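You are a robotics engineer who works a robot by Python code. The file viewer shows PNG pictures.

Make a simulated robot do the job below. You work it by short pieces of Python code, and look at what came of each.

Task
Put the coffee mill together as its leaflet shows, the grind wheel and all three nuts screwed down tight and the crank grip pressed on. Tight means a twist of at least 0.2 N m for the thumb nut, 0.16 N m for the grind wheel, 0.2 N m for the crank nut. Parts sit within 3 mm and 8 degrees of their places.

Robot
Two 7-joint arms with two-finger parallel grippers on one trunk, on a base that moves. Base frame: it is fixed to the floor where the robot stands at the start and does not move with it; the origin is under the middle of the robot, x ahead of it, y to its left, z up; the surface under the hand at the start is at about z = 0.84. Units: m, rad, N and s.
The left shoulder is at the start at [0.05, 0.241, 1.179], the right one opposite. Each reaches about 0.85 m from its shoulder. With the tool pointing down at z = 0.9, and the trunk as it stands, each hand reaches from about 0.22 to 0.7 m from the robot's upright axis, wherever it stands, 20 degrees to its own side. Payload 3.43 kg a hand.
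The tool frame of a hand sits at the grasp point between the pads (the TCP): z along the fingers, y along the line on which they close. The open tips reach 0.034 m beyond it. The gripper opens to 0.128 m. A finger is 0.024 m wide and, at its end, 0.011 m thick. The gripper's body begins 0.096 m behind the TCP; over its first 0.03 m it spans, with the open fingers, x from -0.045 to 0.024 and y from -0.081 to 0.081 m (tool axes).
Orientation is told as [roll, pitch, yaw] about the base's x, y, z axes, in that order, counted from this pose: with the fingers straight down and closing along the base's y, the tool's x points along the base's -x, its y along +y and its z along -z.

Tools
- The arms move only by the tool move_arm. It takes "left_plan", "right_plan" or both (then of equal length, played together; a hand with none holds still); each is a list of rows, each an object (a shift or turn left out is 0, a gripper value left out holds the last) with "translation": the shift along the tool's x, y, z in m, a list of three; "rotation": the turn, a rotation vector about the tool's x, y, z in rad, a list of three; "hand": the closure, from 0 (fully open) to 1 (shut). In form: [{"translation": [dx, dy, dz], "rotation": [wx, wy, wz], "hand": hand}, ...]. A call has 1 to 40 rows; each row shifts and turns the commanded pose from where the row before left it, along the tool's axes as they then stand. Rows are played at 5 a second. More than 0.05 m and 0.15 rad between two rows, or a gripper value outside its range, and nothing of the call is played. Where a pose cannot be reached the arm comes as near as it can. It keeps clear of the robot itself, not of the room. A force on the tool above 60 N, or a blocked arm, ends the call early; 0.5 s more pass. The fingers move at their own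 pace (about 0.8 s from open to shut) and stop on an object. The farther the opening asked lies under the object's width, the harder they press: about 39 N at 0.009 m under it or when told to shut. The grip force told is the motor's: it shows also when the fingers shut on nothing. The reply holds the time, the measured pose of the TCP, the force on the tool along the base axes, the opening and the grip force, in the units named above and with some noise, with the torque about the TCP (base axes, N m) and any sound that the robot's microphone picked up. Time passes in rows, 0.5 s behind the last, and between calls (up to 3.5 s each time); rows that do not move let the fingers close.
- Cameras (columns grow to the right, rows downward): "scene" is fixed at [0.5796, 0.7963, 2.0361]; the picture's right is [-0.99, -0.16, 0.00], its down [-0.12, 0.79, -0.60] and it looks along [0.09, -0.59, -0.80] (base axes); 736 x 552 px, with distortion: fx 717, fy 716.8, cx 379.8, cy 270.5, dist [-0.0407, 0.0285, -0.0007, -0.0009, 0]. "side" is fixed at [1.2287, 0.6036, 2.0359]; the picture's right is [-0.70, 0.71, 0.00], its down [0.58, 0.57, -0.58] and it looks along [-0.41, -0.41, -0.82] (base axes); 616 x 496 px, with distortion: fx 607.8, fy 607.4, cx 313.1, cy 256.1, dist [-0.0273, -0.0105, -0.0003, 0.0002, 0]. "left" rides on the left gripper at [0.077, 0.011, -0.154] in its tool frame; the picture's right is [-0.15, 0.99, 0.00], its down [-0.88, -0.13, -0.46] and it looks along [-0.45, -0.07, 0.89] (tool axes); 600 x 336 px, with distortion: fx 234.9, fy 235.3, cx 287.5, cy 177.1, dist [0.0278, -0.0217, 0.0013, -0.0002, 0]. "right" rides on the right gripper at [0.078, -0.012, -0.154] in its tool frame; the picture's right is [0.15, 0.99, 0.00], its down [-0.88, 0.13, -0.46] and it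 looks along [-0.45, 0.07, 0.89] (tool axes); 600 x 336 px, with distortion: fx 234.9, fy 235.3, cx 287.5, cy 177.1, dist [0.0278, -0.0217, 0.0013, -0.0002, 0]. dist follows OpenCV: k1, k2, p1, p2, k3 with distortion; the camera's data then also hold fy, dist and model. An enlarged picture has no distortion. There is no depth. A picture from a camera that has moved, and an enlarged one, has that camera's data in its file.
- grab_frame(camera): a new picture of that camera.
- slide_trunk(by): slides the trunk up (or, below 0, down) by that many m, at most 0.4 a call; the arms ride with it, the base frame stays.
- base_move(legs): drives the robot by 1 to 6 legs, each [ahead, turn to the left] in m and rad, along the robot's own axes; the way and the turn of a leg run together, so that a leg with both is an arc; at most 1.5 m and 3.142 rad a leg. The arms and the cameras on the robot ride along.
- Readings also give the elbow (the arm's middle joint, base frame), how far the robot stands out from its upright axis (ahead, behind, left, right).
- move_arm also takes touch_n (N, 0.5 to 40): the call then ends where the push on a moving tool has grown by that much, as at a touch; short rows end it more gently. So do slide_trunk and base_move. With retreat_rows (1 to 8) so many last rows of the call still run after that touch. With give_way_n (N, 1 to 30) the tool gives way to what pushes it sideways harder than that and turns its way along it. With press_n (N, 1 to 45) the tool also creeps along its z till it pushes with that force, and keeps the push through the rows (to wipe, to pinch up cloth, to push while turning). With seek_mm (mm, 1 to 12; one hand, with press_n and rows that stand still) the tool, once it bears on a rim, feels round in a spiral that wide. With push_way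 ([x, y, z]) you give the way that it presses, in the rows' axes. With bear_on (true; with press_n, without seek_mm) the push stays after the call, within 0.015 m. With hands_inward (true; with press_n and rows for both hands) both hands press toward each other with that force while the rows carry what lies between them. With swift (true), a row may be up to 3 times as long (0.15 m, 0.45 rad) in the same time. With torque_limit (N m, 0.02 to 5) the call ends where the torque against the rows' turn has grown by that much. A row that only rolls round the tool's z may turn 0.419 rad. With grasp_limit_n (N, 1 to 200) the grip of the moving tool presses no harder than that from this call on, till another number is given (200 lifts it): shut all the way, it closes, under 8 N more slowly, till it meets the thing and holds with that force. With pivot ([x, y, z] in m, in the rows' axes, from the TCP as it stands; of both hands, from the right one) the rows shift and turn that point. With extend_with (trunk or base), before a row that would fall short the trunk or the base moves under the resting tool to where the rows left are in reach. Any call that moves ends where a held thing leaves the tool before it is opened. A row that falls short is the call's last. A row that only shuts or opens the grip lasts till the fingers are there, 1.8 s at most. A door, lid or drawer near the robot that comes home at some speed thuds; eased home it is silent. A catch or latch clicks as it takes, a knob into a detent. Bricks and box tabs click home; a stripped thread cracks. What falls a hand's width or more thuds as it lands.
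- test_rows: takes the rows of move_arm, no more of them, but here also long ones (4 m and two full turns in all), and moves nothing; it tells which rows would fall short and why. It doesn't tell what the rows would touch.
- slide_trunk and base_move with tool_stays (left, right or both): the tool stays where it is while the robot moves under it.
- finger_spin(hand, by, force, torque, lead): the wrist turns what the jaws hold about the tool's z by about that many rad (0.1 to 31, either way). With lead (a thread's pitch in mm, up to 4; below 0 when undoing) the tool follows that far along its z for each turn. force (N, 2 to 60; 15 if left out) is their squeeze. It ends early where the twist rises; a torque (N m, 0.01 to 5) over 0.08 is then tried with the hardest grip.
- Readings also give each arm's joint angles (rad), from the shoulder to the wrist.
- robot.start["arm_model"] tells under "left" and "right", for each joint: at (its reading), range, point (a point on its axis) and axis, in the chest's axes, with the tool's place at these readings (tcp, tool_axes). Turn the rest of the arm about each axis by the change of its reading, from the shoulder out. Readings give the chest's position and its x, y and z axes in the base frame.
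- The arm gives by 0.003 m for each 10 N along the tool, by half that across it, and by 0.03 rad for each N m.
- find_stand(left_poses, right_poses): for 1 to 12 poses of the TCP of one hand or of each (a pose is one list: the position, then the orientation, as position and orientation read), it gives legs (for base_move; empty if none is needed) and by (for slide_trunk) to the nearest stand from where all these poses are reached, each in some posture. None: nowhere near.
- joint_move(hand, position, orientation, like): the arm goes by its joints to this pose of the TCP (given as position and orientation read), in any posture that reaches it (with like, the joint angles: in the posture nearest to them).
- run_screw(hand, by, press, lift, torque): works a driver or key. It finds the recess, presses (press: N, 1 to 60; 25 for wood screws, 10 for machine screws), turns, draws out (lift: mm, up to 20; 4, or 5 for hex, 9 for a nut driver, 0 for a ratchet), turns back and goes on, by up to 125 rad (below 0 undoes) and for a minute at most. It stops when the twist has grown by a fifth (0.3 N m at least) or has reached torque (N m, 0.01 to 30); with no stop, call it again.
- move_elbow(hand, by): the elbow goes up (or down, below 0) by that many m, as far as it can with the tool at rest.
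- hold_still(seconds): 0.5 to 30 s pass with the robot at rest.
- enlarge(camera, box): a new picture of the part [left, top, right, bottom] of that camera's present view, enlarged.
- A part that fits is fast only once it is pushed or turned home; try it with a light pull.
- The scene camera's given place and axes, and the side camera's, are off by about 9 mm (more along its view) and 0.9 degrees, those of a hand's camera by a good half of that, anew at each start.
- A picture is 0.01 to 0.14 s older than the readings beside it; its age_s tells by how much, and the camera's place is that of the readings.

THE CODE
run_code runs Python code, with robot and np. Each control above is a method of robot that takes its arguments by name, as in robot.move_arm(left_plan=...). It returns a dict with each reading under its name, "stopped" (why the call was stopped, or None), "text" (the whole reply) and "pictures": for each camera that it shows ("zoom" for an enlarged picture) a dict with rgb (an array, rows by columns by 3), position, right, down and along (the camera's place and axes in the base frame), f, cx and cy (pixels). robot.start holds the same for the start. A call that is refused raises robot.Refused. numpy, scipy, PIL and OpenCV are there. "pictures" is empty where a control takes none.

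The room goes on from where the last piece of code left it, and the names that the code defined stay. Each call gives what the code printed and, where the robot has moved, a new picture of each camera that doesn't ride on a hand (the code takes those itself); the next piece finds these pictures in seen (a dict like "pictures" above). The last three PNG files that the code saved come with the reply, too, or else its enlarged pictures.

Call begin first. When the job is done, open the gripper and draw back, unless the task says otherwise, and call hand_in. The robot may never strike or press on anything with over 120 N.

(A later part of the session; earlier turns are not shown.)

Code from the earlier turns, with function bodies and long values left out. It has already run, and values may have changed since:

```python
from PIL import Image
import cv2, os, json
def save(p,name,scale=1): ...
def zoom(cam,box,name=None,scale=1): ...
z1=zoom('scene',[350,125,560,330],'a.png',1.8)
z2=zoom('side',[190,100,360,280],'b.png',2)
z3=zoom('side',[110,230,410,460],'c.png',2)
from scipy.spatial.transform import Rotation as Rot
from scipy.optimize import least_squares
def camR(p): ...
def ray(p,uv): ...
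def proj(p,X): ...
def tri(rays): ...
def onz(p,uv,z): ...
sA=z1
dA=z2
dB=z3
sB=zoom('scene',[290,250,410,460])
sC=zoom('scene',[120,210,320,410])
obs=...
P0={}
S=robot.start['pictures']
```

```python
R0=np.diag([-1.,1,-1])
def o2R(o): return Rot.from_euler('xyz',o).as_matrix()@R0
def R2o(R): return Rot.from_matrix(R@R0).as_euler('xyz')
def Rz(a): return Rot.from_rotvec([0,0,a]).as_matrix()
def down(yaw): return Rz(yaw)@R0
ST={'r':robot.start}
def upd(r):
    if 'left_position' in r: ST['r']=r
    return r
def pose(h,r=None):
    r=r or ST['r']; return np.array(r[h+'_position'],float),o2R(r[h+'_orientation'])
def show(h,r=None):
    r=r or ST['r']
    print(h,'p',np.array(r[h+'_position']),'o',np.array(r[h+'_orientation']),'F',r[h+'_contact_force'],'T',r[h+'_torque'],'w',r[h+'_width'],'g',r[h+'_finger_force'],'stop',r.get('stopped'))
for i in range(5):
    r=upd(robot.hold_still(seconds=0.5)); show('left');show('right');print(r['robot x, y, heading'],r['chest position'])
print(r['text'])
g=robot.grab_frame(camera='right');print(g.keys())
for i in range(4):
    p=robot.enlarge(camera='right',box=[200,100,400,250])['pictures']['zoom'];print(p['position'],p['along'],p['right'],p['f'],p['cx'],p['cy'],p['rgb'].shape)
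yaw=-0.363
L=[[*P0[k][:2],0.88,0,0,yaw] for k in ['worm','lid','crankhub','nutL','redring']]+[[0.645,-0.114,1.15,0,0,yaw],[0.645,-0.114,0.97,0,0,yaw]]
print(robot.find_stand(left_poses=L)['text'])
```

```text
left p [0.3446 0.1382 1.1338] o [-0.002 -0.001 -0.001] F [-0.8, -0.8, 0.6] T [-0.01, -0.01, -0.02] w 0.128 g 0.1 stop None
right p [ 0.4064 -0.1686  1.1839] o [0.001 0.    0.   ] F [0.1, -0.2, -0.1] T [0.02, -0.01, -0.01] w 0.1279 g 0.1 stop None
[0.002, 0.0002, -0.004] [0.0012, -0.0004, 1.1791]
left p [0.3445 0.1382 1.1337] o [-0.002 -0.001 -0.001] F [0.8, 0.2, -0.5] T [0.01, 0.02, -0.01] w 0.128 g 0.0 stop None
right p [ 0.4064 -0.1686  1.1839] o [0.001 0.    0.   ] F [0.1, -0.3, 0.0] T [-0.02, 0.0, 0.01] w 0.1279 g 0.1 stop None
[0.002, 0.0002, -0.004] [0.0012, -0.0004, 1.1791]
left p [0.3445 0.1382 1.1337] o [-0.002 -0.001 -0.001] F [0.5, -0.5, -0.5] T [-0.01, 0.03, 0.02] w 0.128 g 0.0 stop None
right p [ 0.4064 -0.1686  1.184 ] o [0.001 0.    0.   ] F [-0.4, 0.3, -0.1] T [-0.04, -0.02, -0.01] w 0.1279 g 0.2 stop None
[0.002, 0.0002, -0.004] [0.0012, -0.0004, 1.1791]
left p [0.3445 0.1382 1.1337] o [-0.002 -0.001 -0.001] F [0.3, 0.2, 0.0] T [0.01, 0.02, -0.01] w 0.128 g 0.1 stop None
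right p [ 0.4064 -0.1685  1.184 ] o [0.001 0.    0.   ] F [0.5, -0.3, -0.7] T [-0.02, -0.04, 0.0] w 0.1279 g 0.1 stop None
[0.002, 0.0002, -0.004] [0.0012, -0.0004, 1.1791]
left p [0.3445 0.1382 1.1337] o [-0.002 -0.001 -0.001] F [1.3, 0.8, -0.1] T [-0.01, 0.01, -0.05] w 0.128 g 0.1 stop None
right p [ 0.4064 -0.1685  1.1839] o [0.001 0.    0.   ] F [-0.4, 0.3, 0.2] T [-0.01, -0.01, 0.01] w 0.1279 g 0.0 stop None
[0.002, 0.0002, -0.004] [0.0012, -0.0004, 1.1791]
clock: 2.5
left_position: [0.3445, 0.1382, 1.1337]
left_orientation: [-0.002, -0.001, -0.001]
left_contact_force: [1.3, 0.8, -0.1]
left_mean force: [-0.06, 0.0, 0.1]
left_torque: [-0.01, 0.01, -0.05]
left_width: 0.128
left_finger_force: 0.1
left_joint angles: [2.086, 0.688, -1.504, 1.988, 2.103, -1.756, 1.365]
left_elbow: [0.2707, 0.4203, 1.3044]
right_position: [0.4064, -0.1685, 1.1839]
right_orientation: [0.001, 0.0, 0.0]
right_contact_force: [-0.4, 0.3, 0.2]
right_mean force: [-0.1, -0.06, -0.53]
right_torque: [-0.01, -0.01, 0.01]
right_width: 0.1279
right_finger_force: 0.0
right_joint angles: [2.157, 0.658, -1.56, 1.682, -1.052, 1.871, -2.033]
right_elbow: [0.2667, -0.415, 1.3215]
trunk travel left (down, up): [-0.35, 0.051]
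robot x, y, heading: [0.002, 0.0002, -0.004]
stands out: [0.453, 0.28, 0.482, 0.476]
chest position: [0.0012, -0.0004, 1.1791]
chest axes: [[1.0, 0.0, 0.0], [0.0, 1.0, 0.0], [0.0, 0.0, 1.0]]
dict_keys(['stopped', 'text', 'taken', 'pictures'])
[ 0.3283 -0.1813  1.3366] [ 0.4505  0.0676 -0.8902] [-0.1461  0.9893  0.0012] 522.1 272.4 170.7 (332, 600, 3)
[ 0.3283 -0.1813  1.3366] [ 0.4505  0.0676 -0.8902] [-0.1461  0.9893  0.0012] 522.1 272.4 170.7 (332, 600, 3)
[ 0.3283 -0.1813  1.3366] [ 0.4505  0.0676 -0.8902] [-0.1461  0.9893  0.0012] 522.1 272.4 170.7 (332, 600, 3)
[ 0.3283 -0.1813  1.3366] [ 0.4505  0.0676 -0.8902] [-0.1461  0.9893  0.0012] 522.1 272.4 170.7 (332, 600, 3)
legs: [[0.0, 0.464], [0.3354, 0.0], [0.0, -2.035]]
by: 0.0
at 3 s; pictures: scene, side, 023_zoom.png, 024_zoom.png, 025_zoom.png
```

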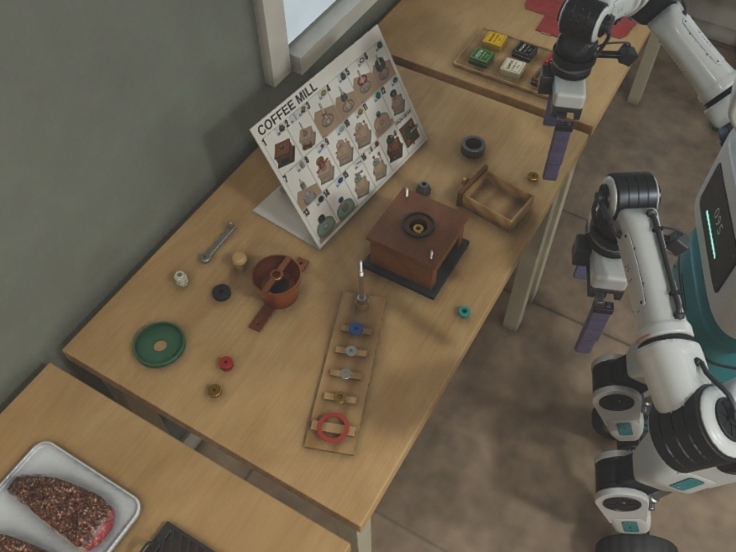

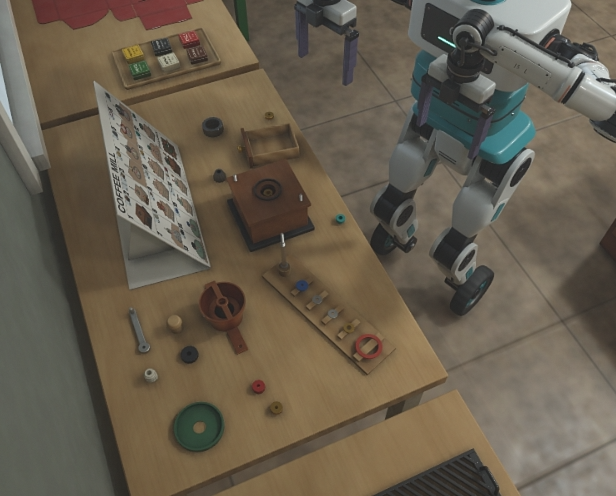

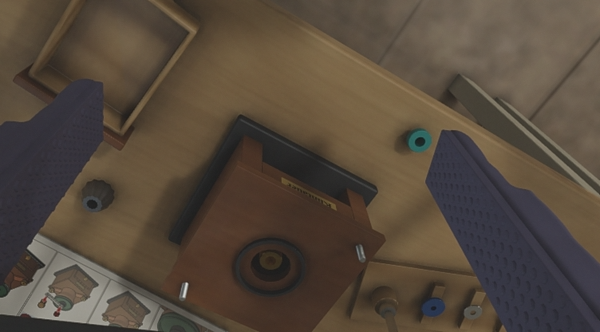

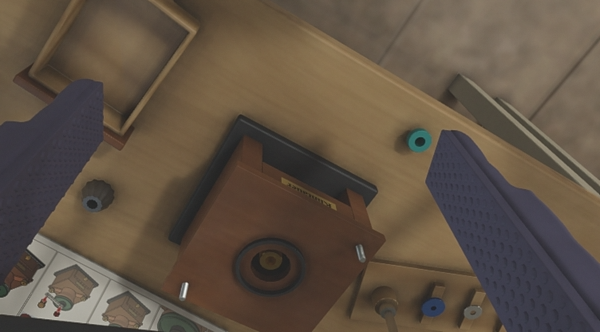

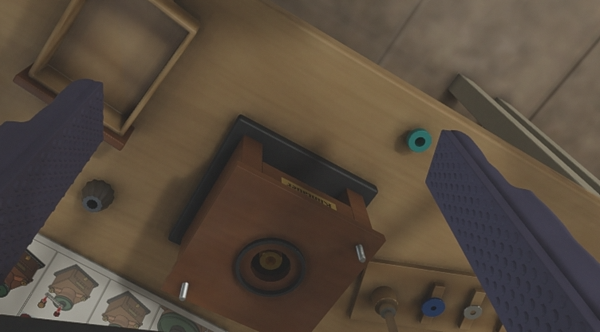

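```python
def wrap(a): return (a+np.pi)%(2*np.pi)-np.pi
def drive_to(x,y,th,back=False):
    bx,by,bt=ST['r']['robot x, y, heading']
    d=np.hypot(x-bx,y-by); a=np.arctan2(y-by,x-bx)
    if back: a=wrap(a+np.pi); d=-d
    legs=[[0,float(wrap(a-bt))],[float(d),0],[0,float(wrap(th-a))]]
    r=upd(robot.base_move(legs=legs)); print(r['stopped'],r['robot x, y, heading'],r['stands out']); return r
r=drive_to(0.166,0.044,-0.363)
print(r['text'])
save(robot.grab_frame(camera='left')['pictures']['left'],'l.png',2)
save(robot.grab_frame(camera='right')['pictures']['right'],'r.png',2)
```

```text
None [0.1616, 0.0425, -0.359] [0.452, 0.28, 0.482, 0.476]
clock: 6.8
left_position: [0.533, 0.0525, 1.1343]
left_orientation: [-0.001, 0.0, -0.354]
left_contact_force: [0.3, -0.7, 0.2]
left_torque: [-0.01, 0.0, -0.03]
left_width: 0.128
left_finger_force: 0.0
left_joint angles: [2.086, 0.688, -1.503, 1.988, 2.103, -1.756, 1.365]
left_elbow: [0.5639, 0.3485, 1.3055]
right_position: [0.4835, -0.2575, 1.1826]
right_orientation: [-0.001, -0.001, -0.356]
right_contact_force: [0.7, -0.1, -0.4]
right_torque: [0.05, 0.03, 0.03]
right_width: 0.1279
right_finger_force: 0.0
right_joint angles: [2.155, 0.66, -1.56, 1.684, -1.052, 1.871, -2.033]
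right_elbow: [0.2634, -0.4398, 1.3178]
trunk travel left (down, up): [-0.35, 0.051]
robot x, y, heading: [0.1616, 0.0425, -0.359]
stands out: [0.452, 0.28, 0.482, 0.476]
chest position: [0.162, 0.0425, 1.1782]
chest axes: [[0.9371, -0.3491, 0.0], [0.3491, 0.9371, 0.0002], [-0.0001, -0.0002, 1.0]]
at 7 s; pictures: scene, side, l.png, r.png
```

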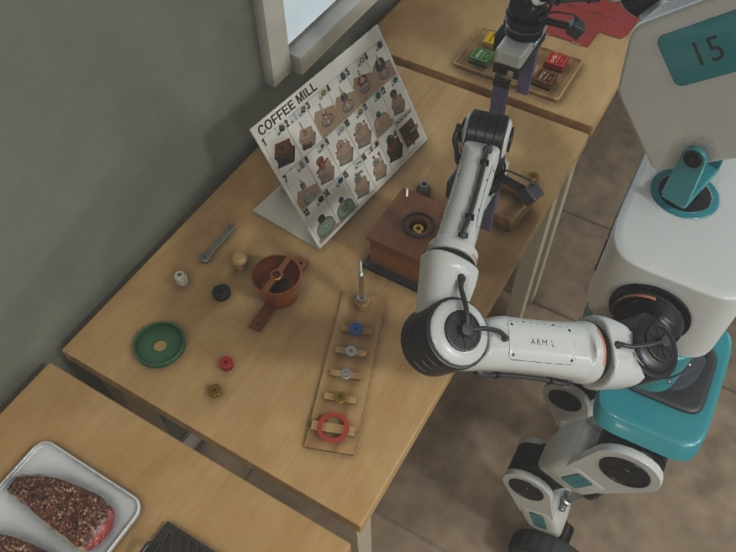

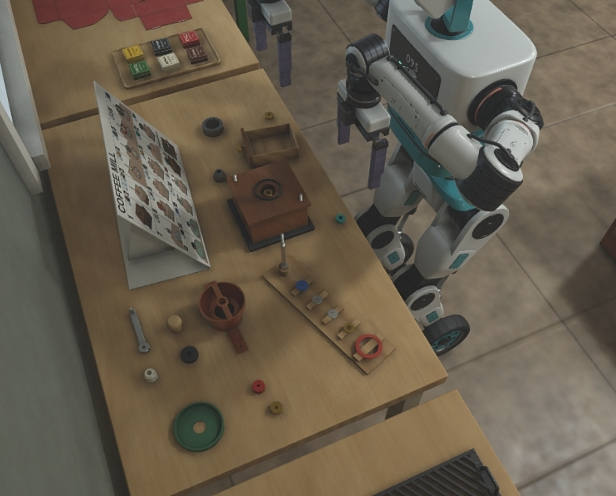

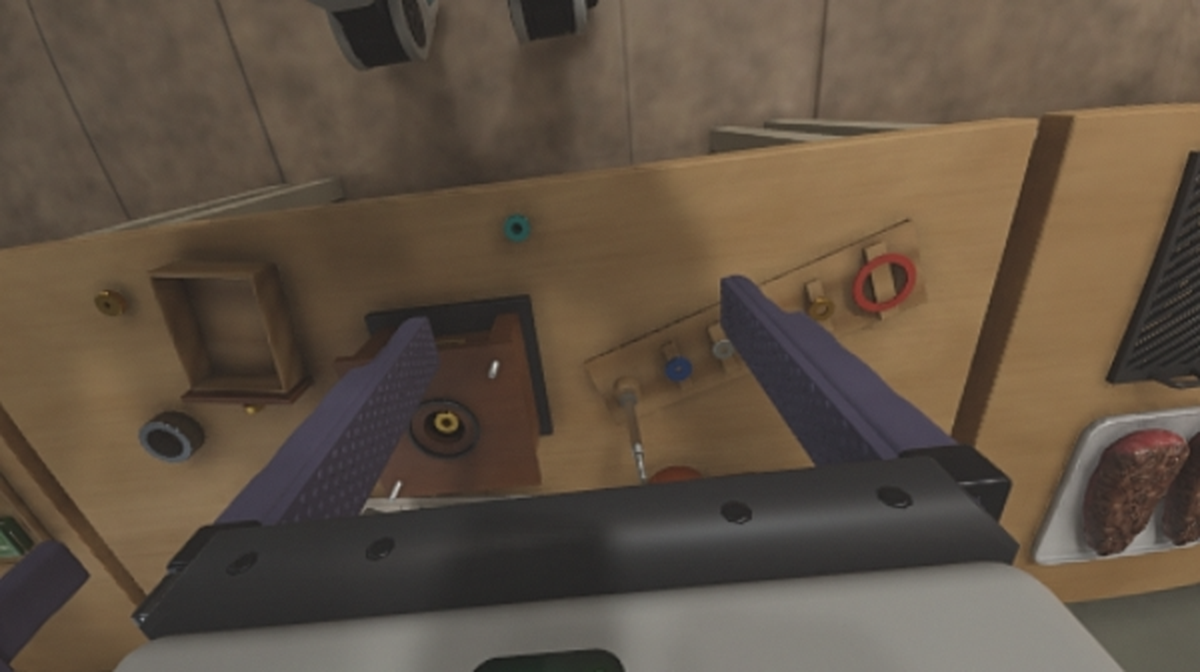

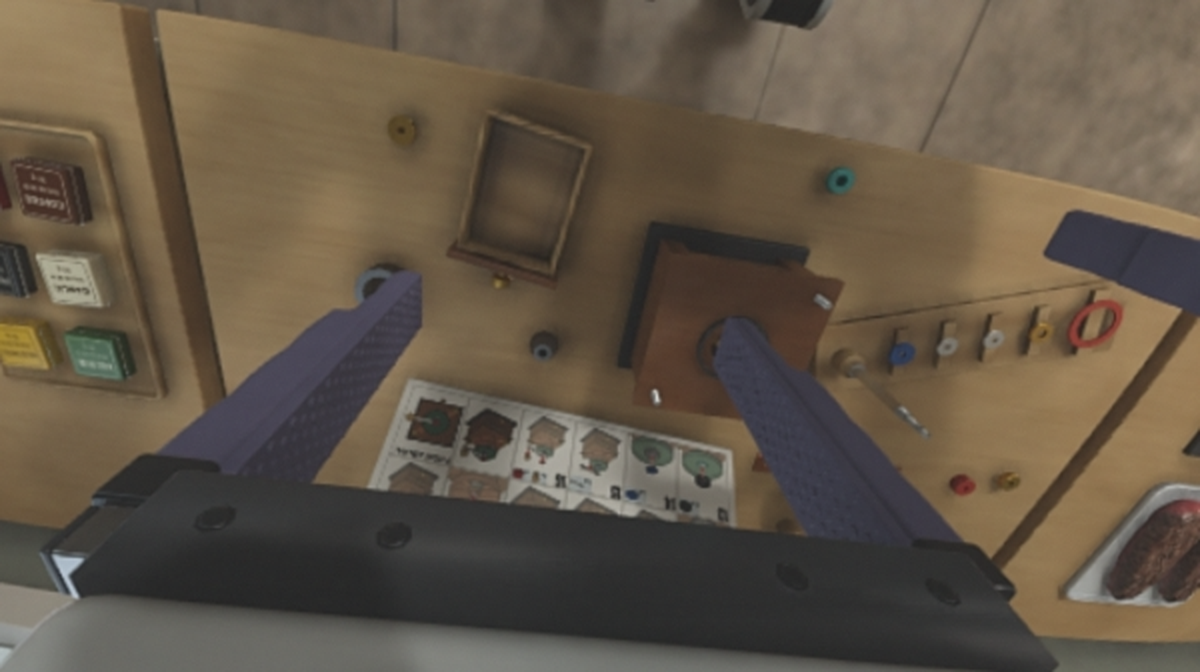

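```python
CAL={c:np.zeros(6) for c in ['left','right','scene','side']}
def corr(p,cam,cal=None):
    c=CAL[cam] if cal is None else cal
    q=dict(p); R=camR(p); q['position']=np.array(p['position'])+R@c[3:6]; R=R@Rot.from_rotvec(c[:3]).as_matrix()
    q['right'],q['down'],q['along']=R.T; q['raw']={k:v for k,v in p.items() if k!='rgb'}; q['cam']=cam
    return q
def frame(cam): return corr(robot.grab_frame(camera=cam)['pictures'][cam],cam)
def look(cam,X,w=100,fr=None):
    fr=fr or frame(cam); H,W=fr['rgb'].shape[:2]
    u,v=proj(fr,np.array(X,float)); h=w*H/W
    if not(0<u<W and 0<v<H): return None
    l=int(round(np.clip(u-w/2,0,W-w))); t=int(round(np.clip(v-h/2,0,H-h)))
    p=robot.enlarge(camera=cam,box=[l,t,l+int(w),t+int(h)])['pictures']['zoom']
    q=corr(p,cam); q['tcp']=pose(cam) if cam in('left','right') else None
    return q
def rows_between(p0,Ra,p1,Rb,step=0.03,rstep=0.12,hand=None,n=None):
    rv=Rot.from_matrix(Ra.T@Rb).as_rotvec()
    n=n or max(1,int(np.ceil(np.linalg.norm(p1-p0)/step-1e-9)),int(np.ceil(np.linalg.norm(rv)/rstep-1e-9)))
    rows=[];R=Ra
    for i in range(n):
        row={'translation':(R.T@(p1-p0)/n).tolist(),'rotation':(rv/n).tolist()}
        if hand is not None: row['hand']=float(hand)
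        rows.append(row); R=R@Rot.from_rotvec(rv/n).as_matrix()
    return rows
def play(h,rows,**kw):
    r=None
    for i in range(0,len(rows),40):
        r=upd(robot.move_arm(**{h+'_plan':rows[i:i+40]},**kw))
        if r['stopped']: break
    return r
def goto(h,p=None,R=None,step=0.03,rstep=0.12,hand=None,quiet=False,**kw):
    p0,Ra=pose(h); p=p0 if p is None else np.array(p,float); R=Ra if R is None else R
    r=play(h,rows_between(p0,Ra,p,R,step,rstep,hand),**kw)
    p1,R1=pose(h)
    if not quiet or r['stopped']: print(h,'err mm',np.round((p1-p)*1000,1),'rot',np.round(Rot.from_matrix(R1@R.T).as_rotvec(),3),'F',r[h+'_contact_force'],'w',r[h+'_width'],'stop',r['stopped'])
    return r
YAW=-0.363
r=goto('left',[0.60,0.08,1.12],down(YAW))
print(r['text'])
r=goto('left',[0.60,0.08,1.12],down(YAW))
r=goto('left',[0.60,0.08,1.12],down(YAW))
r=goto('left',[0.60,0.08,1.12],down(YAW+0.5))
r=goto('left',[0.60,0.08,1.12],down(YAW))
```

```text
left err mm [0.2 1.3 0.8] rot [-0.003 -0.001 -0.003] F [-0.9, -0.3, 0.7] w 0.128 stop None
clock: 7.9
left_position: [0.6002, 0.0813, 1.1208]
left_orientation: [-0.002, -0.002, -0.366]
left_contact_force: [-0.9, -0.3, 0.7]
left_torque: [-0.02, -0.02, -0.01]
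left_width: 0.128
left_finger_force: 0.1
left_joint angles: [2.012, 0.784, -1.534, 1.871, 1.981, -1.801, 1.133]
left_elbow: [0.5618, 0.3713, 1.2802]
right_position: [0.4834, -0.2574, 1.1827]
right_orientation: [-0.001, -0.001, -0.356]
right_contact_force: [-0.2, -0.1, -0.7]
right_torque: [0.01, -0.02, 0.02]
right_width: 0.1279
right_finger_force: 0.1
right_joint angles: [2.155, 0.66, -1.56, 1.684, -1.052, 1.871, -2.033]
right_elbow: [0.2638, -0.4365, 1.32]
left joints allow a turn about the tool's z of: [4.189, -1.92]
trunk travel left (down, up): [-0.35, 0.051]
robot x, y, heading: [0.1616, 0.0425, -0.361]
stands out: [0.452, 0.28, 0.507, 0.476]
chest position: [0.162, 0.0427, 1.1782]
chest axes: [[0.937, -0.3495, 0.0001], [0.3495, 0.937, 0.0], [-0.0001, 0.0, 1.0]]
left err mm [-0.4 -1.3  0.2] rot [ 0.001 -0.005 -0.003] F [0.3, 0.1, -1.1] w 0.128 stop None
left err mm [ 0.7  0.3 -0.9] rot [-0.003  0.003  0.005] F [0.4, 0.0, 0.5] w 0.128 stop None
left err mm [ 1.1  0.  -2.5] rot [ 0.005 -0.    -0.001] F [-0.2, -0.4, 0.0] w 0.128 stop None
left err mm [-0.7  0.3  1.5] rot [-0.003  0.004 -0.002] F [-0.1, 0.2, -0.4] w 0.128 stop None
at 11 s; pictures: scene, side
```

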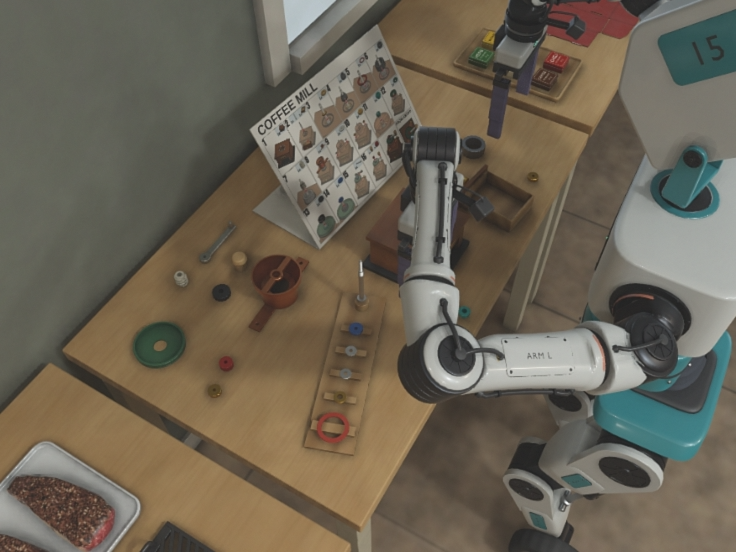

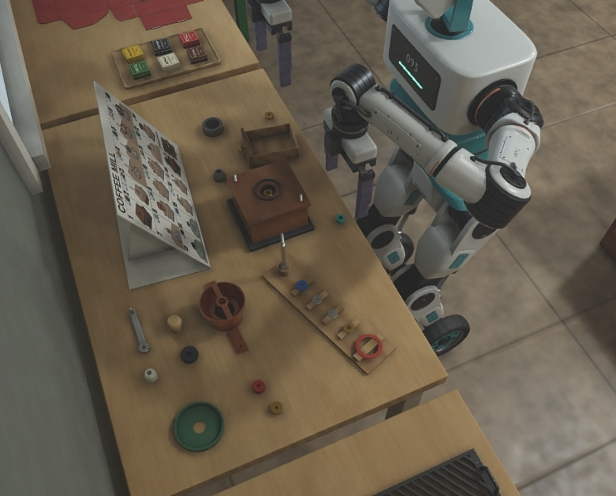

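```python
def rel(h,d,rv=(0,0,0),n=1,**kw):
    p0,Ra=pose(h); Rb=Rot.from_rotvec(rv).as_matrix()@Ra
    return play(h,rows_between(p0,Ra,p0+np.array(d,float),Rb,n=n),**kw)
pa=pose('left')[0]
def st(tag):
    p,R=pose('left');print(tag,np.round((p-pa)*1000,1),ST['r']['left_orientation'],ST['r']['clock'],ST['r']['chest position'])
for i in range(3): upd(robot.hold_still(seconds=0.5));st('hold')
for i in range(4): rel('left',[0,0,0]);st('zero')
for i in range(5): rel('left',[0.0005,0,0]);st('+x.5')
for i in range(5): rel('left',[0,0.0005,0]);st('+y.5')
for i in range(3): rel('left',[0,0,-0.005]);st('-z5')
for i in range(2): upd(robot.hold_still(seconds=0.5));st('hold')
for i in range(3): rel('left',[0,0,0.005],n=5);st('+z5')
```

```text
hold [ 0.3 -0.1  0.1] [-0.004, 0.003, -0.363] 12.0 [0.1623, 0.0427, 1.179]
hold [ 0.2 -0.1  0.2] [-0.004, 0.003, -0.363] 12.5 [0.1623, 0.0427, 1.179]
hold [ 0.3 -0.1  0.2] [-0.004, 0.003, -0.363] 13.0 [0.1623, 0.0427, 1.179]
zero [ 0.2 -0.1  0.2] [-0.004, 0.003, -0.363] 13.2 [0.1623, 0.0427, 1.179]
zero [ 0.3 -0.1  0.2] [-0.004, 0.003, -0.363] 13.5 [0.1623, 0.0427, 1.179]
zero [ 0.3 -0.1  0.1] [-0.004, 0.003, -0.363] 13.8 [0.1623, 0.0427, 1.179]
zero [ 0.3 -0.1  0.2] [-0.004, 0.003, -0.363] 14.1 [0.1623, 0.0427, 1.179]
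+x.5 [ 0.3 -0.1  0.1] [-0.004, 0.003, -0.363] 14.4 [0.1623, 0.0427, 1.179]
+x.5 [ 2.3 -1.1  0. ] [-0.004, 0.003, -0.363] 14.8 [0.1623, 0.0427, 1.179]
+x.5 [ 2.3 -1.   0. ] [-0.004, 0.003, -0.363] 15.1 [0.1623, 0.0427, 1.179]
+x.5 [ 1.8 -1.2  0.5] [-0.004, 0.003, -0.363] 15.6 [0.1623, 0.0427, 1.179]
+x.5 [ 1.8 -1.2  0.4] [-0.004, 0.003, -0.363] 15.9 [0.1623, 0.0427, 1.179]
+y.5 [ 1.8 -1.2  0.4] [-0.004, 0.003, -0.363] 16.2 [0.1623, 0.0427, 1.179]
+y.5 [ 2.1  0.7 -0.1] [-0.004, 0.003, -0.363] 16.7 [0.1623, 0.0427, 1.179]
+y.5 [ 2.1  0.6 -0.1] [-0.004, 0.003, -0.363] 17.0 [0.1623, 0.0426, 1.179]
+y.5 [3.8 1.6 0.5] [-0.004, 0.003, -0.363] 17.7 [0.1623, 0.0426, 1.179]
+y.5 [3.7 1.7 0.6] [-0.004, 0.003, -0.363] 17.9 [0.1623, 0.0427, 1.179]
-z5 [ 2.9  0.  -4.8] [-0.004, 0.005, -0.363] 18.4 [0.1624, 0.0427, 1.179]
-z5 [ 3.4  1.  -9.8] [-0.004, 0.005, -0.363] 18.9 [0.1624, 0.0427, 1.179]
-z5 [  2.8   1.1 -15.7] [-0.004, 0.003, -0.363] 19.6 [0.1623, 0.0427, 1.179]
hold [  2.8   1.1 -15.2] [-0.004, 0.003, -0.363] 20.1 [0.1623, 0.0427, 1.179]
hold [  2.8   1.1 -15.2] [-0.004, 0.003, -0.363] 20.6 [0.1623, 0.0427, 1.179]
+z5 [ 3.   1.8 -9.5] [-0.004, 0.003, -0.363] 21.8 [0.1623, 0.0427, 1.179]
+z5 [ 3.4  2.1 -5.1] [-0.004, 0.003, -0.363] 23.1 [0.1623, 0.0427, 1.179]
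+z5 [4.2 0.9 0.9] [-0.004, 0.003, -0.363] 24.4 [0.1622, 0.0427, 1.179]
at 24 s; pictures: scene, side
```

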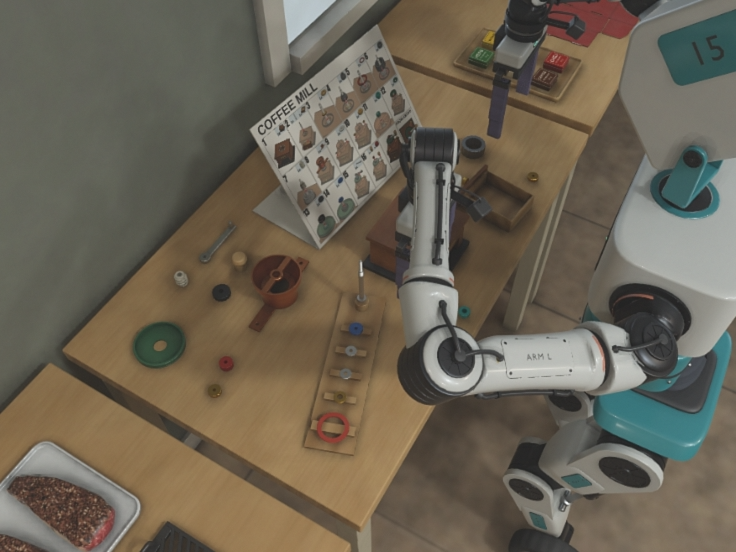

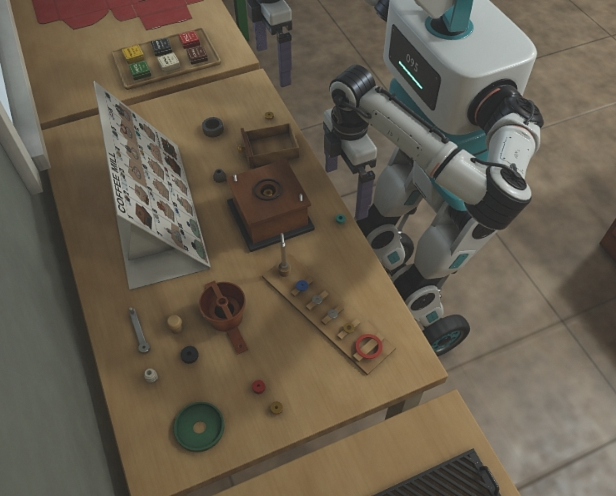

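```python
def gray(p): return cv2.cvtColor(np.asarray(p['rgb']).astype(np.uint8),cv2.COLOR_RGB2GRAY).astype(np.float32)
fr=frame('left'); Xb=P0['blue']+[0,-0.03,-0.045]
u,v=proj(fr,Xb); box=[int(u-50),int(v-28),int(u+50),int(v+28)]; print(box)
def zz(): return corr(robot.enlarge(camera='left',box=box)['pictures']['zoom'],'left')
ref=zz(); save(ref,'a.png',2); g0=gray(ref); Xc=onz(ref,(300,166),0.86)
win=cv2.createHanningWindow(g0.shape[::-1],cv2.CV_32F)
pa=pose('left')[0]
def chk(tag):
    q=zz(); w=np.eye(2,3,dtype=np.float32); s,_=cv2.phaseCorrelate(g0.copy(),gray(q),win); w[:,2]=s
    _,w=cv2.findTransformECC(g0,gray(q),w,cv2.MOTION_TRANSLATION)
    print(tag,np.round((pose('left')[0]-pa)*1000,1),'img',np.round(w[:,2],1),'pred',np.round(proj(q,Xc)-[300,166],1))
print('px/mm',ref['f']/np.linalg.norm(Xc-ref['position'])/1000)
for i in range(6): rel('left',[0,0.0004,0]);upd(robot.hold_still(seconds=0.5));chk('+y.4')
for i in range(4): rel('left',[0,-0.0015,0]);upd(robot.hold_still(seconds=0.5));chk('-y1.5')
for i in range(4): rel('left',[0,0.0015,0]);chk('+y1.5 nohold')
```

```text
[258, 145, 358, 201]
px/mm 2.9987889194949804
+y.4 [-1.2  1.4 -1.9] img [-2.7  2.4] pred [ 1.  -4.9]
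+y.4 [-1.1  0.9 -1.9] img [-1.5  1.6] pred [ 2.2 -5.8]
+y.4 [-1.3  1.9 -1.9] img [-4.1  3.1] pred [ 1. -4.]
+y.4 [-1.3  1.9 -1.9] img [-4.   3.1] pred [ 1.2 -4.1]
+y.4 [-1.8  4.  -0.4] img [-6.4  4.7] pred [-0.5  0.4]
+y.4 [-1.8  4.  -0.4] img [-6.4  4.7] pred [-0.7  0.3]
-y1.5 [-1.6  2.3  0.3] img [-3.9  3.2] pred [ 2.7 -1.2]
-y1.5 [-0.2  0.2  0.5] img [1.2 0. ] pred [ 9.1 -0.2]
-y1.5 [-0.3 -0.8 -0.7] img [ 3.5 -1.5] pred [ 7.9 -6.5]
-y1.5 [-1.  -1.9  0.1] img [ 7.9 -2.5] pred [12.  -7.4]
+y1.5 nohold [-0.9 -0.6 -1.7] img [3.8 1.1] pred [9.9 0.2]
+y1.5 nohold [-2.4  1.  -1.1] img [1.5 2.2] pred [ 6.1 -2.3]
+y1.5 nohold [-0.9  1.2 -0.6] img [-2.7  1.6] pred [ 0.8 -4.7]
+y1.5 nohold [-0.3  2.7 -1.1] img [-5.9  3.7] pred [-5.8  0.9]
at 36 s; pictures: scene, side, a.png
```

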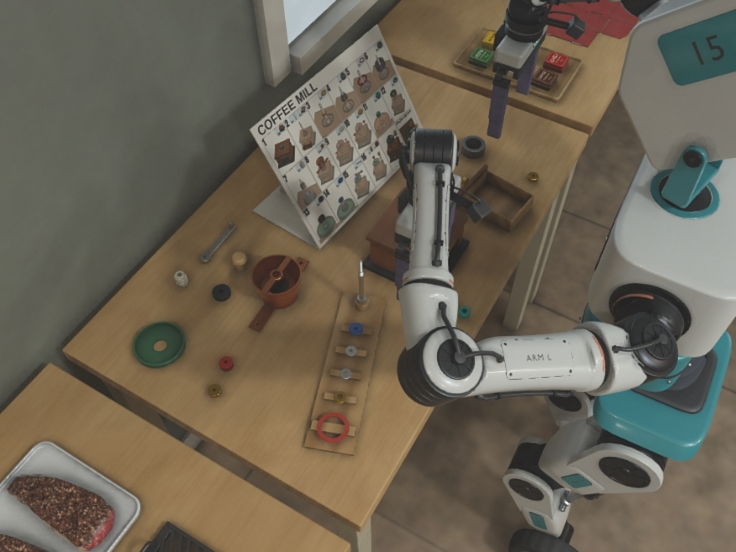

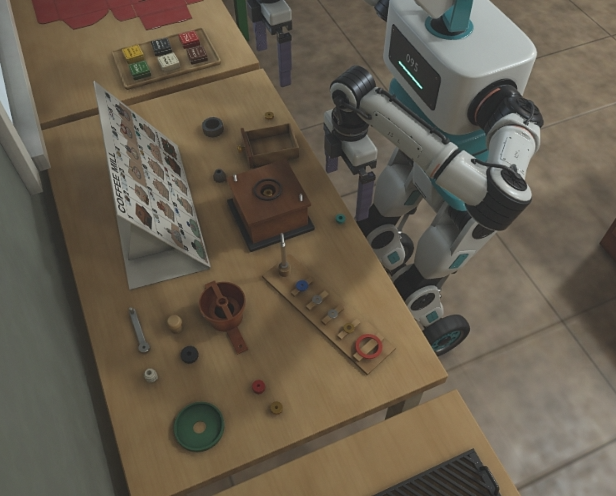

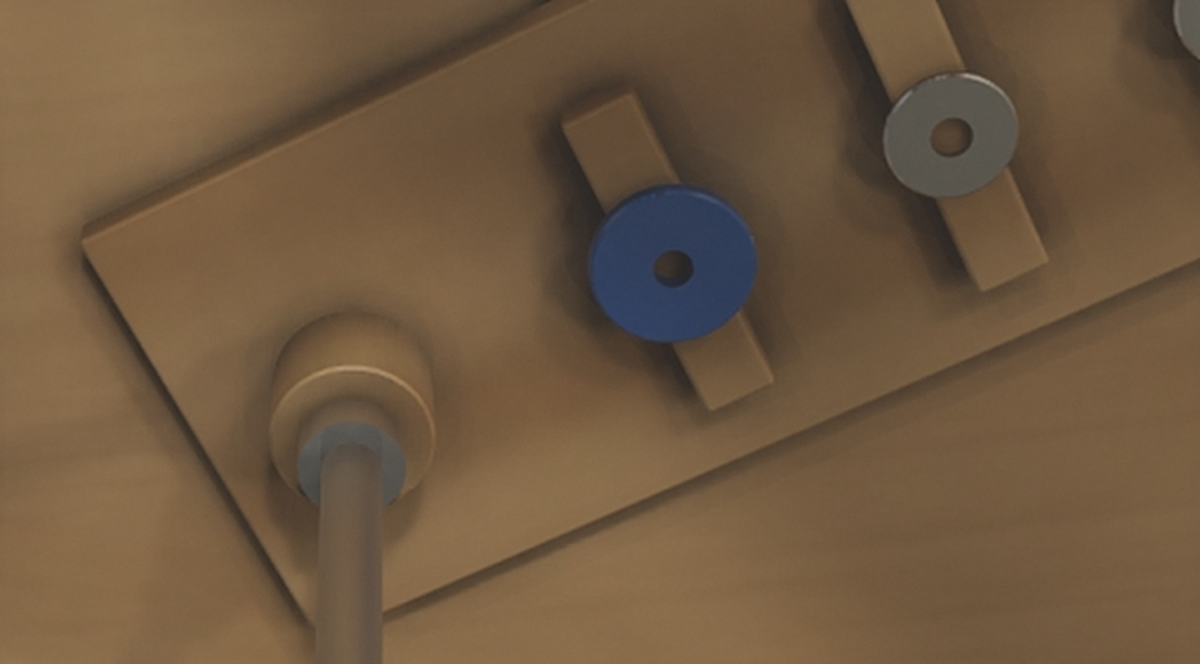

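```python
CMD={h:pose(h) for h in('left','right')}
def blend(h,g):
    p,R=CMD[h];pm,Rm=pose(h)
    rv=Rot.from_matrix(Rm@R.T).as_rotvec()
    if np.linalg.norm(pm-p)>0.004 or np.linalg.norm(rv)>0.02: g=1
    CMD[h]=(p+g*(pm-p),Rot.from_rotvec(g*rv).as_matrix()@R)
def sync(h=None):
    for k in ([h] if h else ['left','right']): CMD[k]=pose(k)
def goto(h,p=None,R=None,step=0.03,rstep=0.12,hand=None,quiet=False,g=0.25,n=None,**kw):
    p0,Ra=CMD[h]; p=p0 if p is None else np.array(p,float); R=Ra if R is None else R
    r=play(h,rows_between(p0,Ra,p,R,step,rstep,hand,n),**kw)
    p1,R1=pose(h); CMD[h]=(p,R)
    if r['stopped']: sync(h)
    else: blend(h,g)
    if not quiet or r['stopped'] or np.linalg.norm(p1-p)>0.004: print(h,'at',p1,'err',np.round((p1-p)*1000,1),'rot',np.round(Rot.from_matrix(R1@R.T).as_rotvec(),3),'F',r[h+'_contact_force'],'w',r[h+'_width'],'g',r[h+'_finger_force'],'stop',r['stopped'],sounds(r))
    return r
KNOWN=set(ST['r'].keys())
def sounds(r):
    return [l for l in r['text'].split('\n') if any(s in l.lower() for s in('sound','heard','click','thud','crack'))]
def rel(h,d,rv=(0,0,0),g=0,**kw):
    p0,Ra=CMD[h]; return goto(h,p0+np.array(d,float),Rot.from_rotvec(rv).as_matrix()@Ra,g=g,**kw)
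def hold(t=0.5): return upd(robot.hold_still(seconds=t))
def ortho(q,X,half=0.02,res=0.0001,yaw=0):
    n=int(round(half/res)); a=np.arange(-n,n+1)*res
    xx,yy=np.meshgrid(a,-a); P=np.stack([xx.ravel(),yy.ravel(),np.zeros(xx.size)],1)@Rz(yaw).T+X
    uv=proj(q,P).reshape(xx.shape+(2,)).astype(np.float32)
    return cv2.remap(np.asarray(q['rgb']).astype(np.uint8),uv[...,0],uv[...,1],cv2.INTER_CUBIC)
def sheet(ims,name,cols=4,size=None):
    ims=[np.asarray(i).astype(np.uint8) for i in ims]
    if size: ims=[cv2.resize(i,size,interpolation=cv2.INTER_CUBIC) for i in ims]
    H=max(i.shape[0] for i in ims);W=max(i.shape[1] for i in ims);rows=(len(ims)+cols-1)//cols
    S=np.zeros((rows*H,min(cols,len(ims))*W,3),np.uint8)
    for k,i in enumerate(ims): S[k//cols*H:k//cols*H+i.shape[0],k%cols*W:k%cols*W+i.shape[1]]=i
    Image.fromarray(S).save(name)
# rough positions by hand cams
P1={k:v+np.array([0,-0.03,-0.045]) for k,v in P0.items()}
views=[]
def snap(h,names):
    hold(0.5); fr=frame(h); v={'cam':h,'fr':fr,'cmd':CMD[h],'z':{}}
    for k in names:
        q=look(h,P1[k],100,fr)
        if q is not None: v['z'][k]=q
    views.append(v); return v
LN=['blue','w1','w2','brass','redring','teal','bearing']
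for p,dy,tilt in [([0.70,0.10,1.10],0,(0,0,0)),([0.72,0.17,1.02],0,(0,0,0)),([0.70,0.16,1.02],0.8,(0,0,0)),([0.68,0.16,1.04],-0.7,(0,0,0)),([0.64,0.12,1.08],0,(0.25,0,0)),([0.70,0.14,1.08],0.4,(0,0.3,0))]:
    goto('left',p,Rot.from_rotvec(tilt).as_matrix()@down(YAW+dy)); snap('left',LN)
sheet([v['fr']['rgb'] for v in views],'a.png',2)
sheet([ortho(v['z'][k],P1[k],0.03,0.0003) if k in v['z'] else np.zeros((201,201,3)) for v in views for k in LN],'b.png',7)
```

```text
left at [0.6986 0.1002 1.1015] err [-1.4  0.2  1.5] rot [-0.001  0.004 -0.002] F [0.3, 0.9, -0.5] w 0.128 g 0.1 stop None []
left at [0.7204 0.1706 1.0209] err [0.4 0.6 0.9] rot [-0.003  0.003  0.   ] F [-0.2, -0.9, -0.1] w 0.128 g 0.1 stop None []
left at [0.699  0.16   1.0209] err [-1.   0.   0.9] rot [ 0.005 -0.004  0.001] F [0.7, -0.3, -0.6] w 0.128 g 0.1 stop None []
left at [0.6787 0.1613 1.04  ] err [-1.3  1.3  0. ] rot [ 0.004  0.    -0.001] F [-0.6, -0.4, 0.4] w 0.128 g 0.0 stop None []
left at [0.6411 0.1205 1.0788] err [ 1.1  0.5 -1.2] rot [ 0.001 -0.001  0.003] F [0.5, -0.2, -0.5] w 0.128 g 0.0 stop None []
left at [0.7001 0.1408 1.0799] err [ 0.1  0.8 -0.1] rot [-0.001  0.003 -0.002] F [-0.4, -0.1, 0.3] w 0.128 g 0.0 stop None []
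at 49 s; pictures: scene, side, a.png, b.png
```

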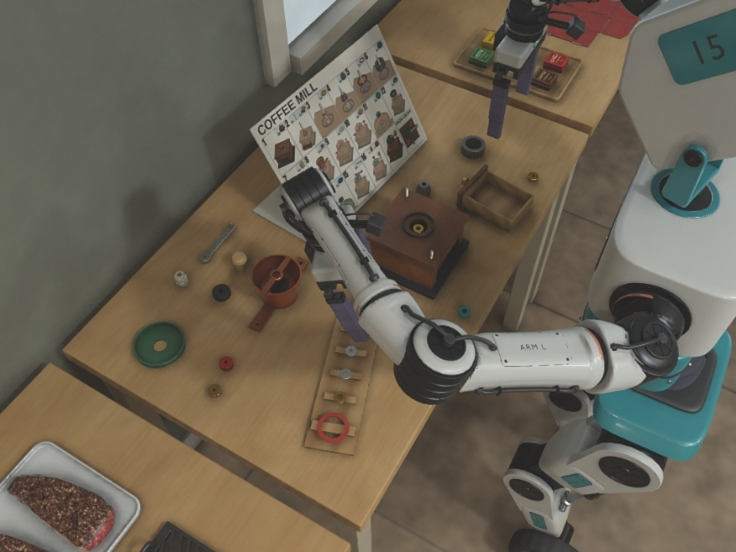

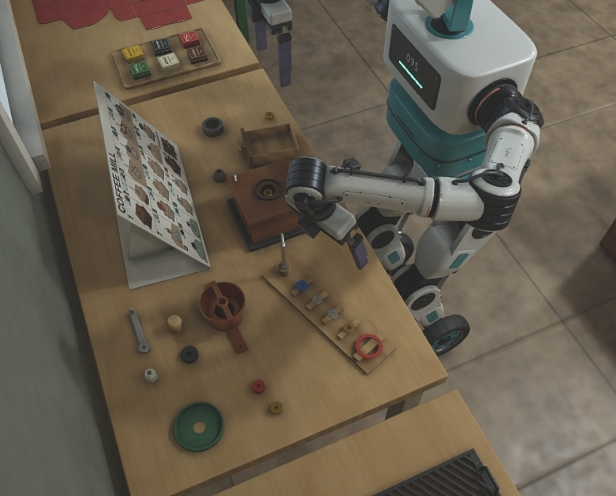

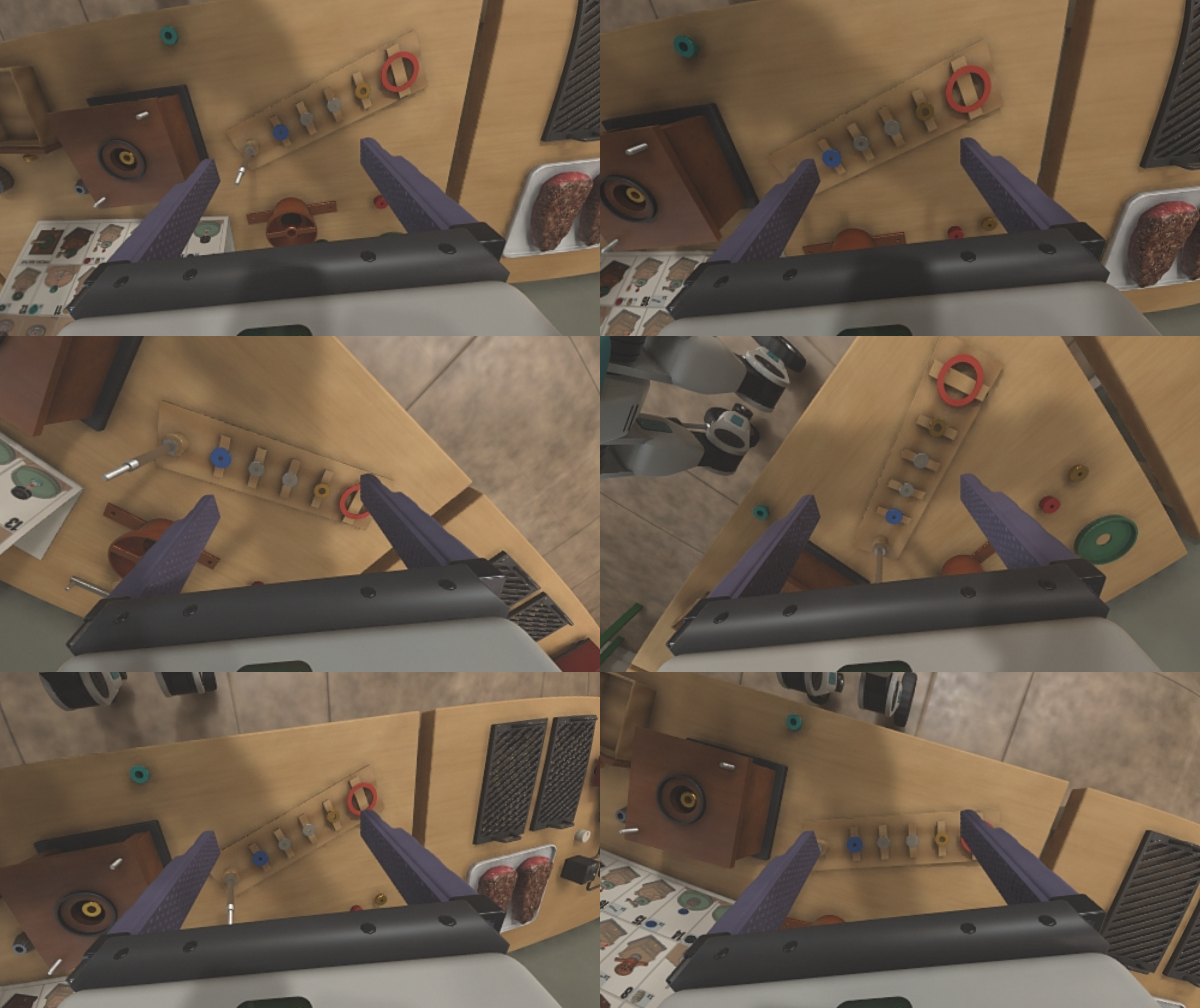

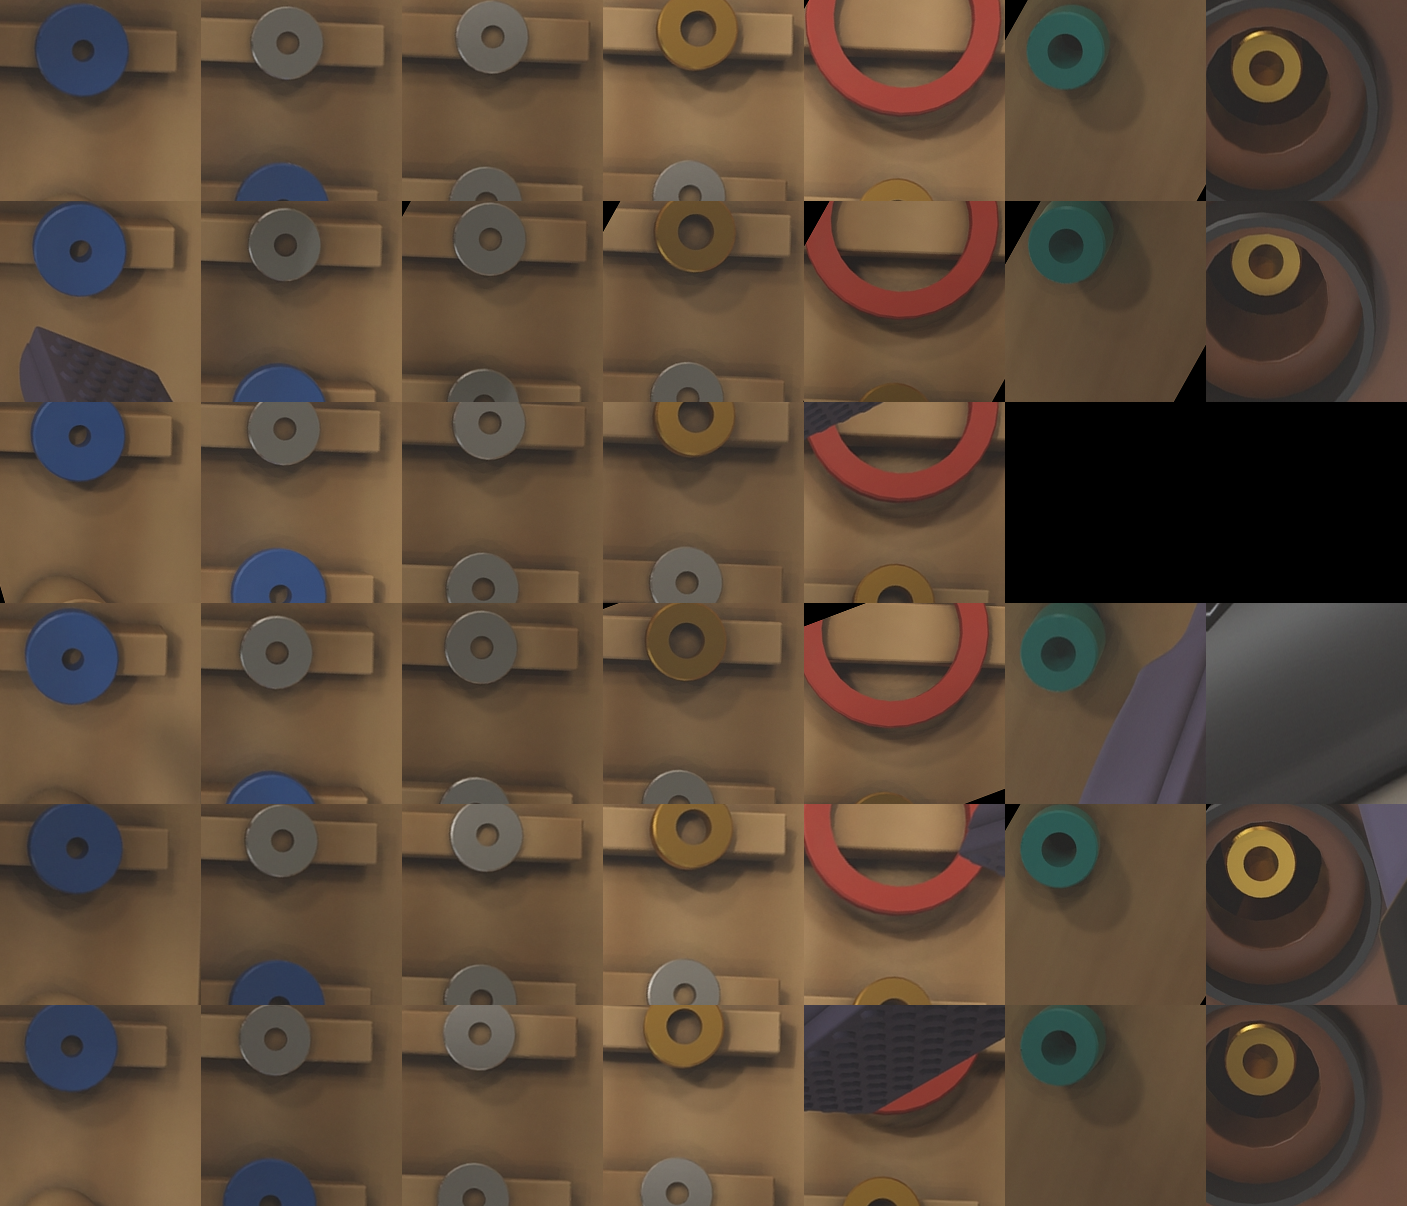

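```python
from scipy import ndimage as ndi, signal
def fitc(q,X,radii,search=0.006,use=None,res=0.0001,tol=0.0006,fixr=False,arc=None):
    X=np.array(X,float); half=max(radii)+search+0.002
    im=ortho(q,X,half,res).astype(np.float32); n=(im.shape[0]-1)//2
    L=np.log(cv2.GaussianBlur(im,(0,0),1.5)+12)
    gx=cv2.Sobel(L,cv2.CV_32F,1,0)/8; gy=cv2.Sobel(L,cv2.CV_32F,0,1)/8
    Jxx=(gx*gx).sum(2);Jyy=(gy*gy).sum(2);Jxy=(gx*gy).sum(2); m=np.sqrt(Jxx+Jyy)+1e-6
    wgt=np.minimum(m,0.03)/m**2
    A=(Jxx-Jyy)*wgt;B=2*Jxy*wgt
    k=int(max(radii)/res)+6; yy,xx=np.mgrid[-k:k+1,-k:k+1]; rr=np.hypot(xx,yy); th=np.arctan2(yy,xx)
    Kr=sum(np.exp(-0.5*((rr-r/res)/2.0)**2)/r for r in radii)
    sc=signal.fftconvolve(A,Kr*np.cos(2*th),'same')+signal.fftconvolve(B,Kr*np.sin(2*th),'same')
    yy,xx=np.mgrid[-n:n+1,-n:n+1]; sc[np.hypot(xx,yy)>search/res]=-1e9
    cy,cx=np.unravel_index(np.argmax(sc),sc.shape); c=np.array([cx,cy],float)
    use=list(range(len(radii))) if use is None else use
    rs=[radii[i]/res for i in use]
    ths=np.linspace(0,2*np.pi,90,endpoint=False) if arc is None else -np.linspace(arc[0],arc[1],60)
    for it,t in enumerate([tol/res,max(3,tol/res*0.6)]):
        pts=[]
        for r in rs:
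            d=np.arange(-t,t+.01,0.25); px=c[0]+np.outer(np.cos(ths),r+d); py=c[1]+np.outer(np.sin(ths),r+d)
            g=sum((ndi.map_coordinates(gx[...,j],[py,px],order=1)*np.cos(ths)[:,None]+ndi.map_coordinates(gy[...,j],[py,px],order=1)*np.sin(ths)[:,None])**2 for j in range(3))
            g=ndi.gaussian_filter1d(g,2,axis=1)
            j=g.argmax(1); ok=(j>0)&(j<len(d)-1)&(g.max(1)>0.006**2); I=np.arange(len(ths))
            pts.append(np.stack([px[I,j],py[I,j]],1)[ok])
        def f(x): return np.concatenate([np.hypot(*(P-x[:2]).T)-x[2+i] for i,P in enumerate(pts)]+[(x[2:]-np.array([radii[i]/res for i in use]))*(5 if fixr else 0.05)])
        s=least_squares(f,[*c,*rs],loss='cauchy',f_scale=0.7); c=s.x[:2]; rs=list(s.x[2:])
    e=f(s.x)[:-len(rs)]; good=float((np.abs(e)<1.2).sum()/(len(ths)*len(rs)))
    Xc=X+np.array([(c[0]-n)*res,-(c[1]-n)*res,0])
    vis=im.astype(np.uint8).copy()
    for r in rs: cv2.circle(vis,(int(c[0]*16),int(c[1]*16)),int(r*16),(0,255,0),1,cv2.LINE_AA,4)
    return {'X':Xc,'r':np.array(rs)*res,'good':good,'uv':proj(q,Xc),'vis':vis,'q':q}
for k in P1: P1[k]=P1[k]+[-0.006,0.016,0]
RAD={'blue':[0.0033,0.014],'w1':[0.0035,0.011],'w2':[0.0035,0.011],'brass':[0.0053,0.012],'redring':[0.021,0.0295],'teal':[0.005,0.011],'bearing':[0.0053,0.010],
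     'nutR':[0.0031,0.012],'cone':[0.0052,0.009],'ringburr':[0.0185],'rednut':[0.0031,0.012],'nutL':[0.0031,0.012],'wheel':[0.0042,0.017],'worm':[0.0052],'lid':[0.012],'hopper':[0.0075,0.012],'crankhub':[0.0033,0.011]}
LN2=LN+['rednut','nutL','hopper']
for p,dy,tilt in [([0.74,0.20,0.96],0.3,(0,0,0)),([0.72,0.20,0.97],1.3,(0,0,0)),([0.76,0.18,1.06],1.6,(0,0,0)),([0.80,0.16,1.08],0.3,(0,0,0)),([0.74,0.2,1.04],-1.3,(0,0,0)),([0.70,0.1,1.10],-0.9,(0,-0.2,0)),([0.66,0.02,1.10],-0.3,(-0.2,0,0)),([0.66,-0.06,1.08],0.3,(0,0,0))]:
    goto('left',p,Rot.from_rotvec(tilt).as_matrix()@down(YAW+dy),quiet=True); snap('left',LN2)
goto('left',[0.60,0.22,1.12],down(YAW))
RN=['bearing','teal','nutR','cone','ringburr','blue','w1']
for p,dy,tilt in [([0.56,-0.26,1.10],0,(0,0,0)),([0.52,-0.33,1.0],0,(0,0,0)),([0.54,-0.32,1.02],-0.8,(0,0,0)),([0.52,-0.30,1.04],-1.4,(0,0,0)),([0.58,-0.22,1.07],0.7,(0,0,0)),([0.62,-0.12,1.07],0.0,(0,0,0)),([0.64,-0.08,1.08],0.6,(0,0,0)),([0.62,-0.10,1.10],1.3,(0,0,0)),([0.58,-0.14,1.12],-0.4,(0,0.3,0)),([0.55,-0.2,1.12],0,(0.25,0,0)),([0.52,-0.25,1.08],0.3,(-0.25,-0.1,0))]:
    goto('right',p,Rot.from_rotvec(tilt).as_matrix()@down(YAW+dy),quiet=True); snap('right',RN)
goto('right',[0.45,-0.30,1.12],down(YAW))
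ims=[]
for v in views[14:]:
    for k in RN:
        ims.append(ortho(v['z'][k],P1[k],0.03,0.0004) if k in v['z'] else np.zeros((151,151,3)))
sheet(ims,'b.png',7)
```

```text
left at [0.6005 0.22   1.1191] err [ 0.5  0.  -0.9] rot [-0.002 -0.005  0.003] F [1.5, 0.3, -1.5] w 0.128 g 0.1 stop None []
right at [ 0.627  -0.0964  1.0917] err [ 7.   3.6 -8.3] rot [ 0.01   0.002 -0.252] F [0.3, -0.3, 0.1] w 0.1279 g 0.1 stop None []
right at [ 0.4503 -0.3004  1.1206] err [ 0.3 -0.4  0.6] rot [ 0.005 -0.002  0.002] F [0.0, 0.0, -0.1] w 0.1279 g 0.1 stop None []
at 98 s; pictures: scene, side, b.png
```

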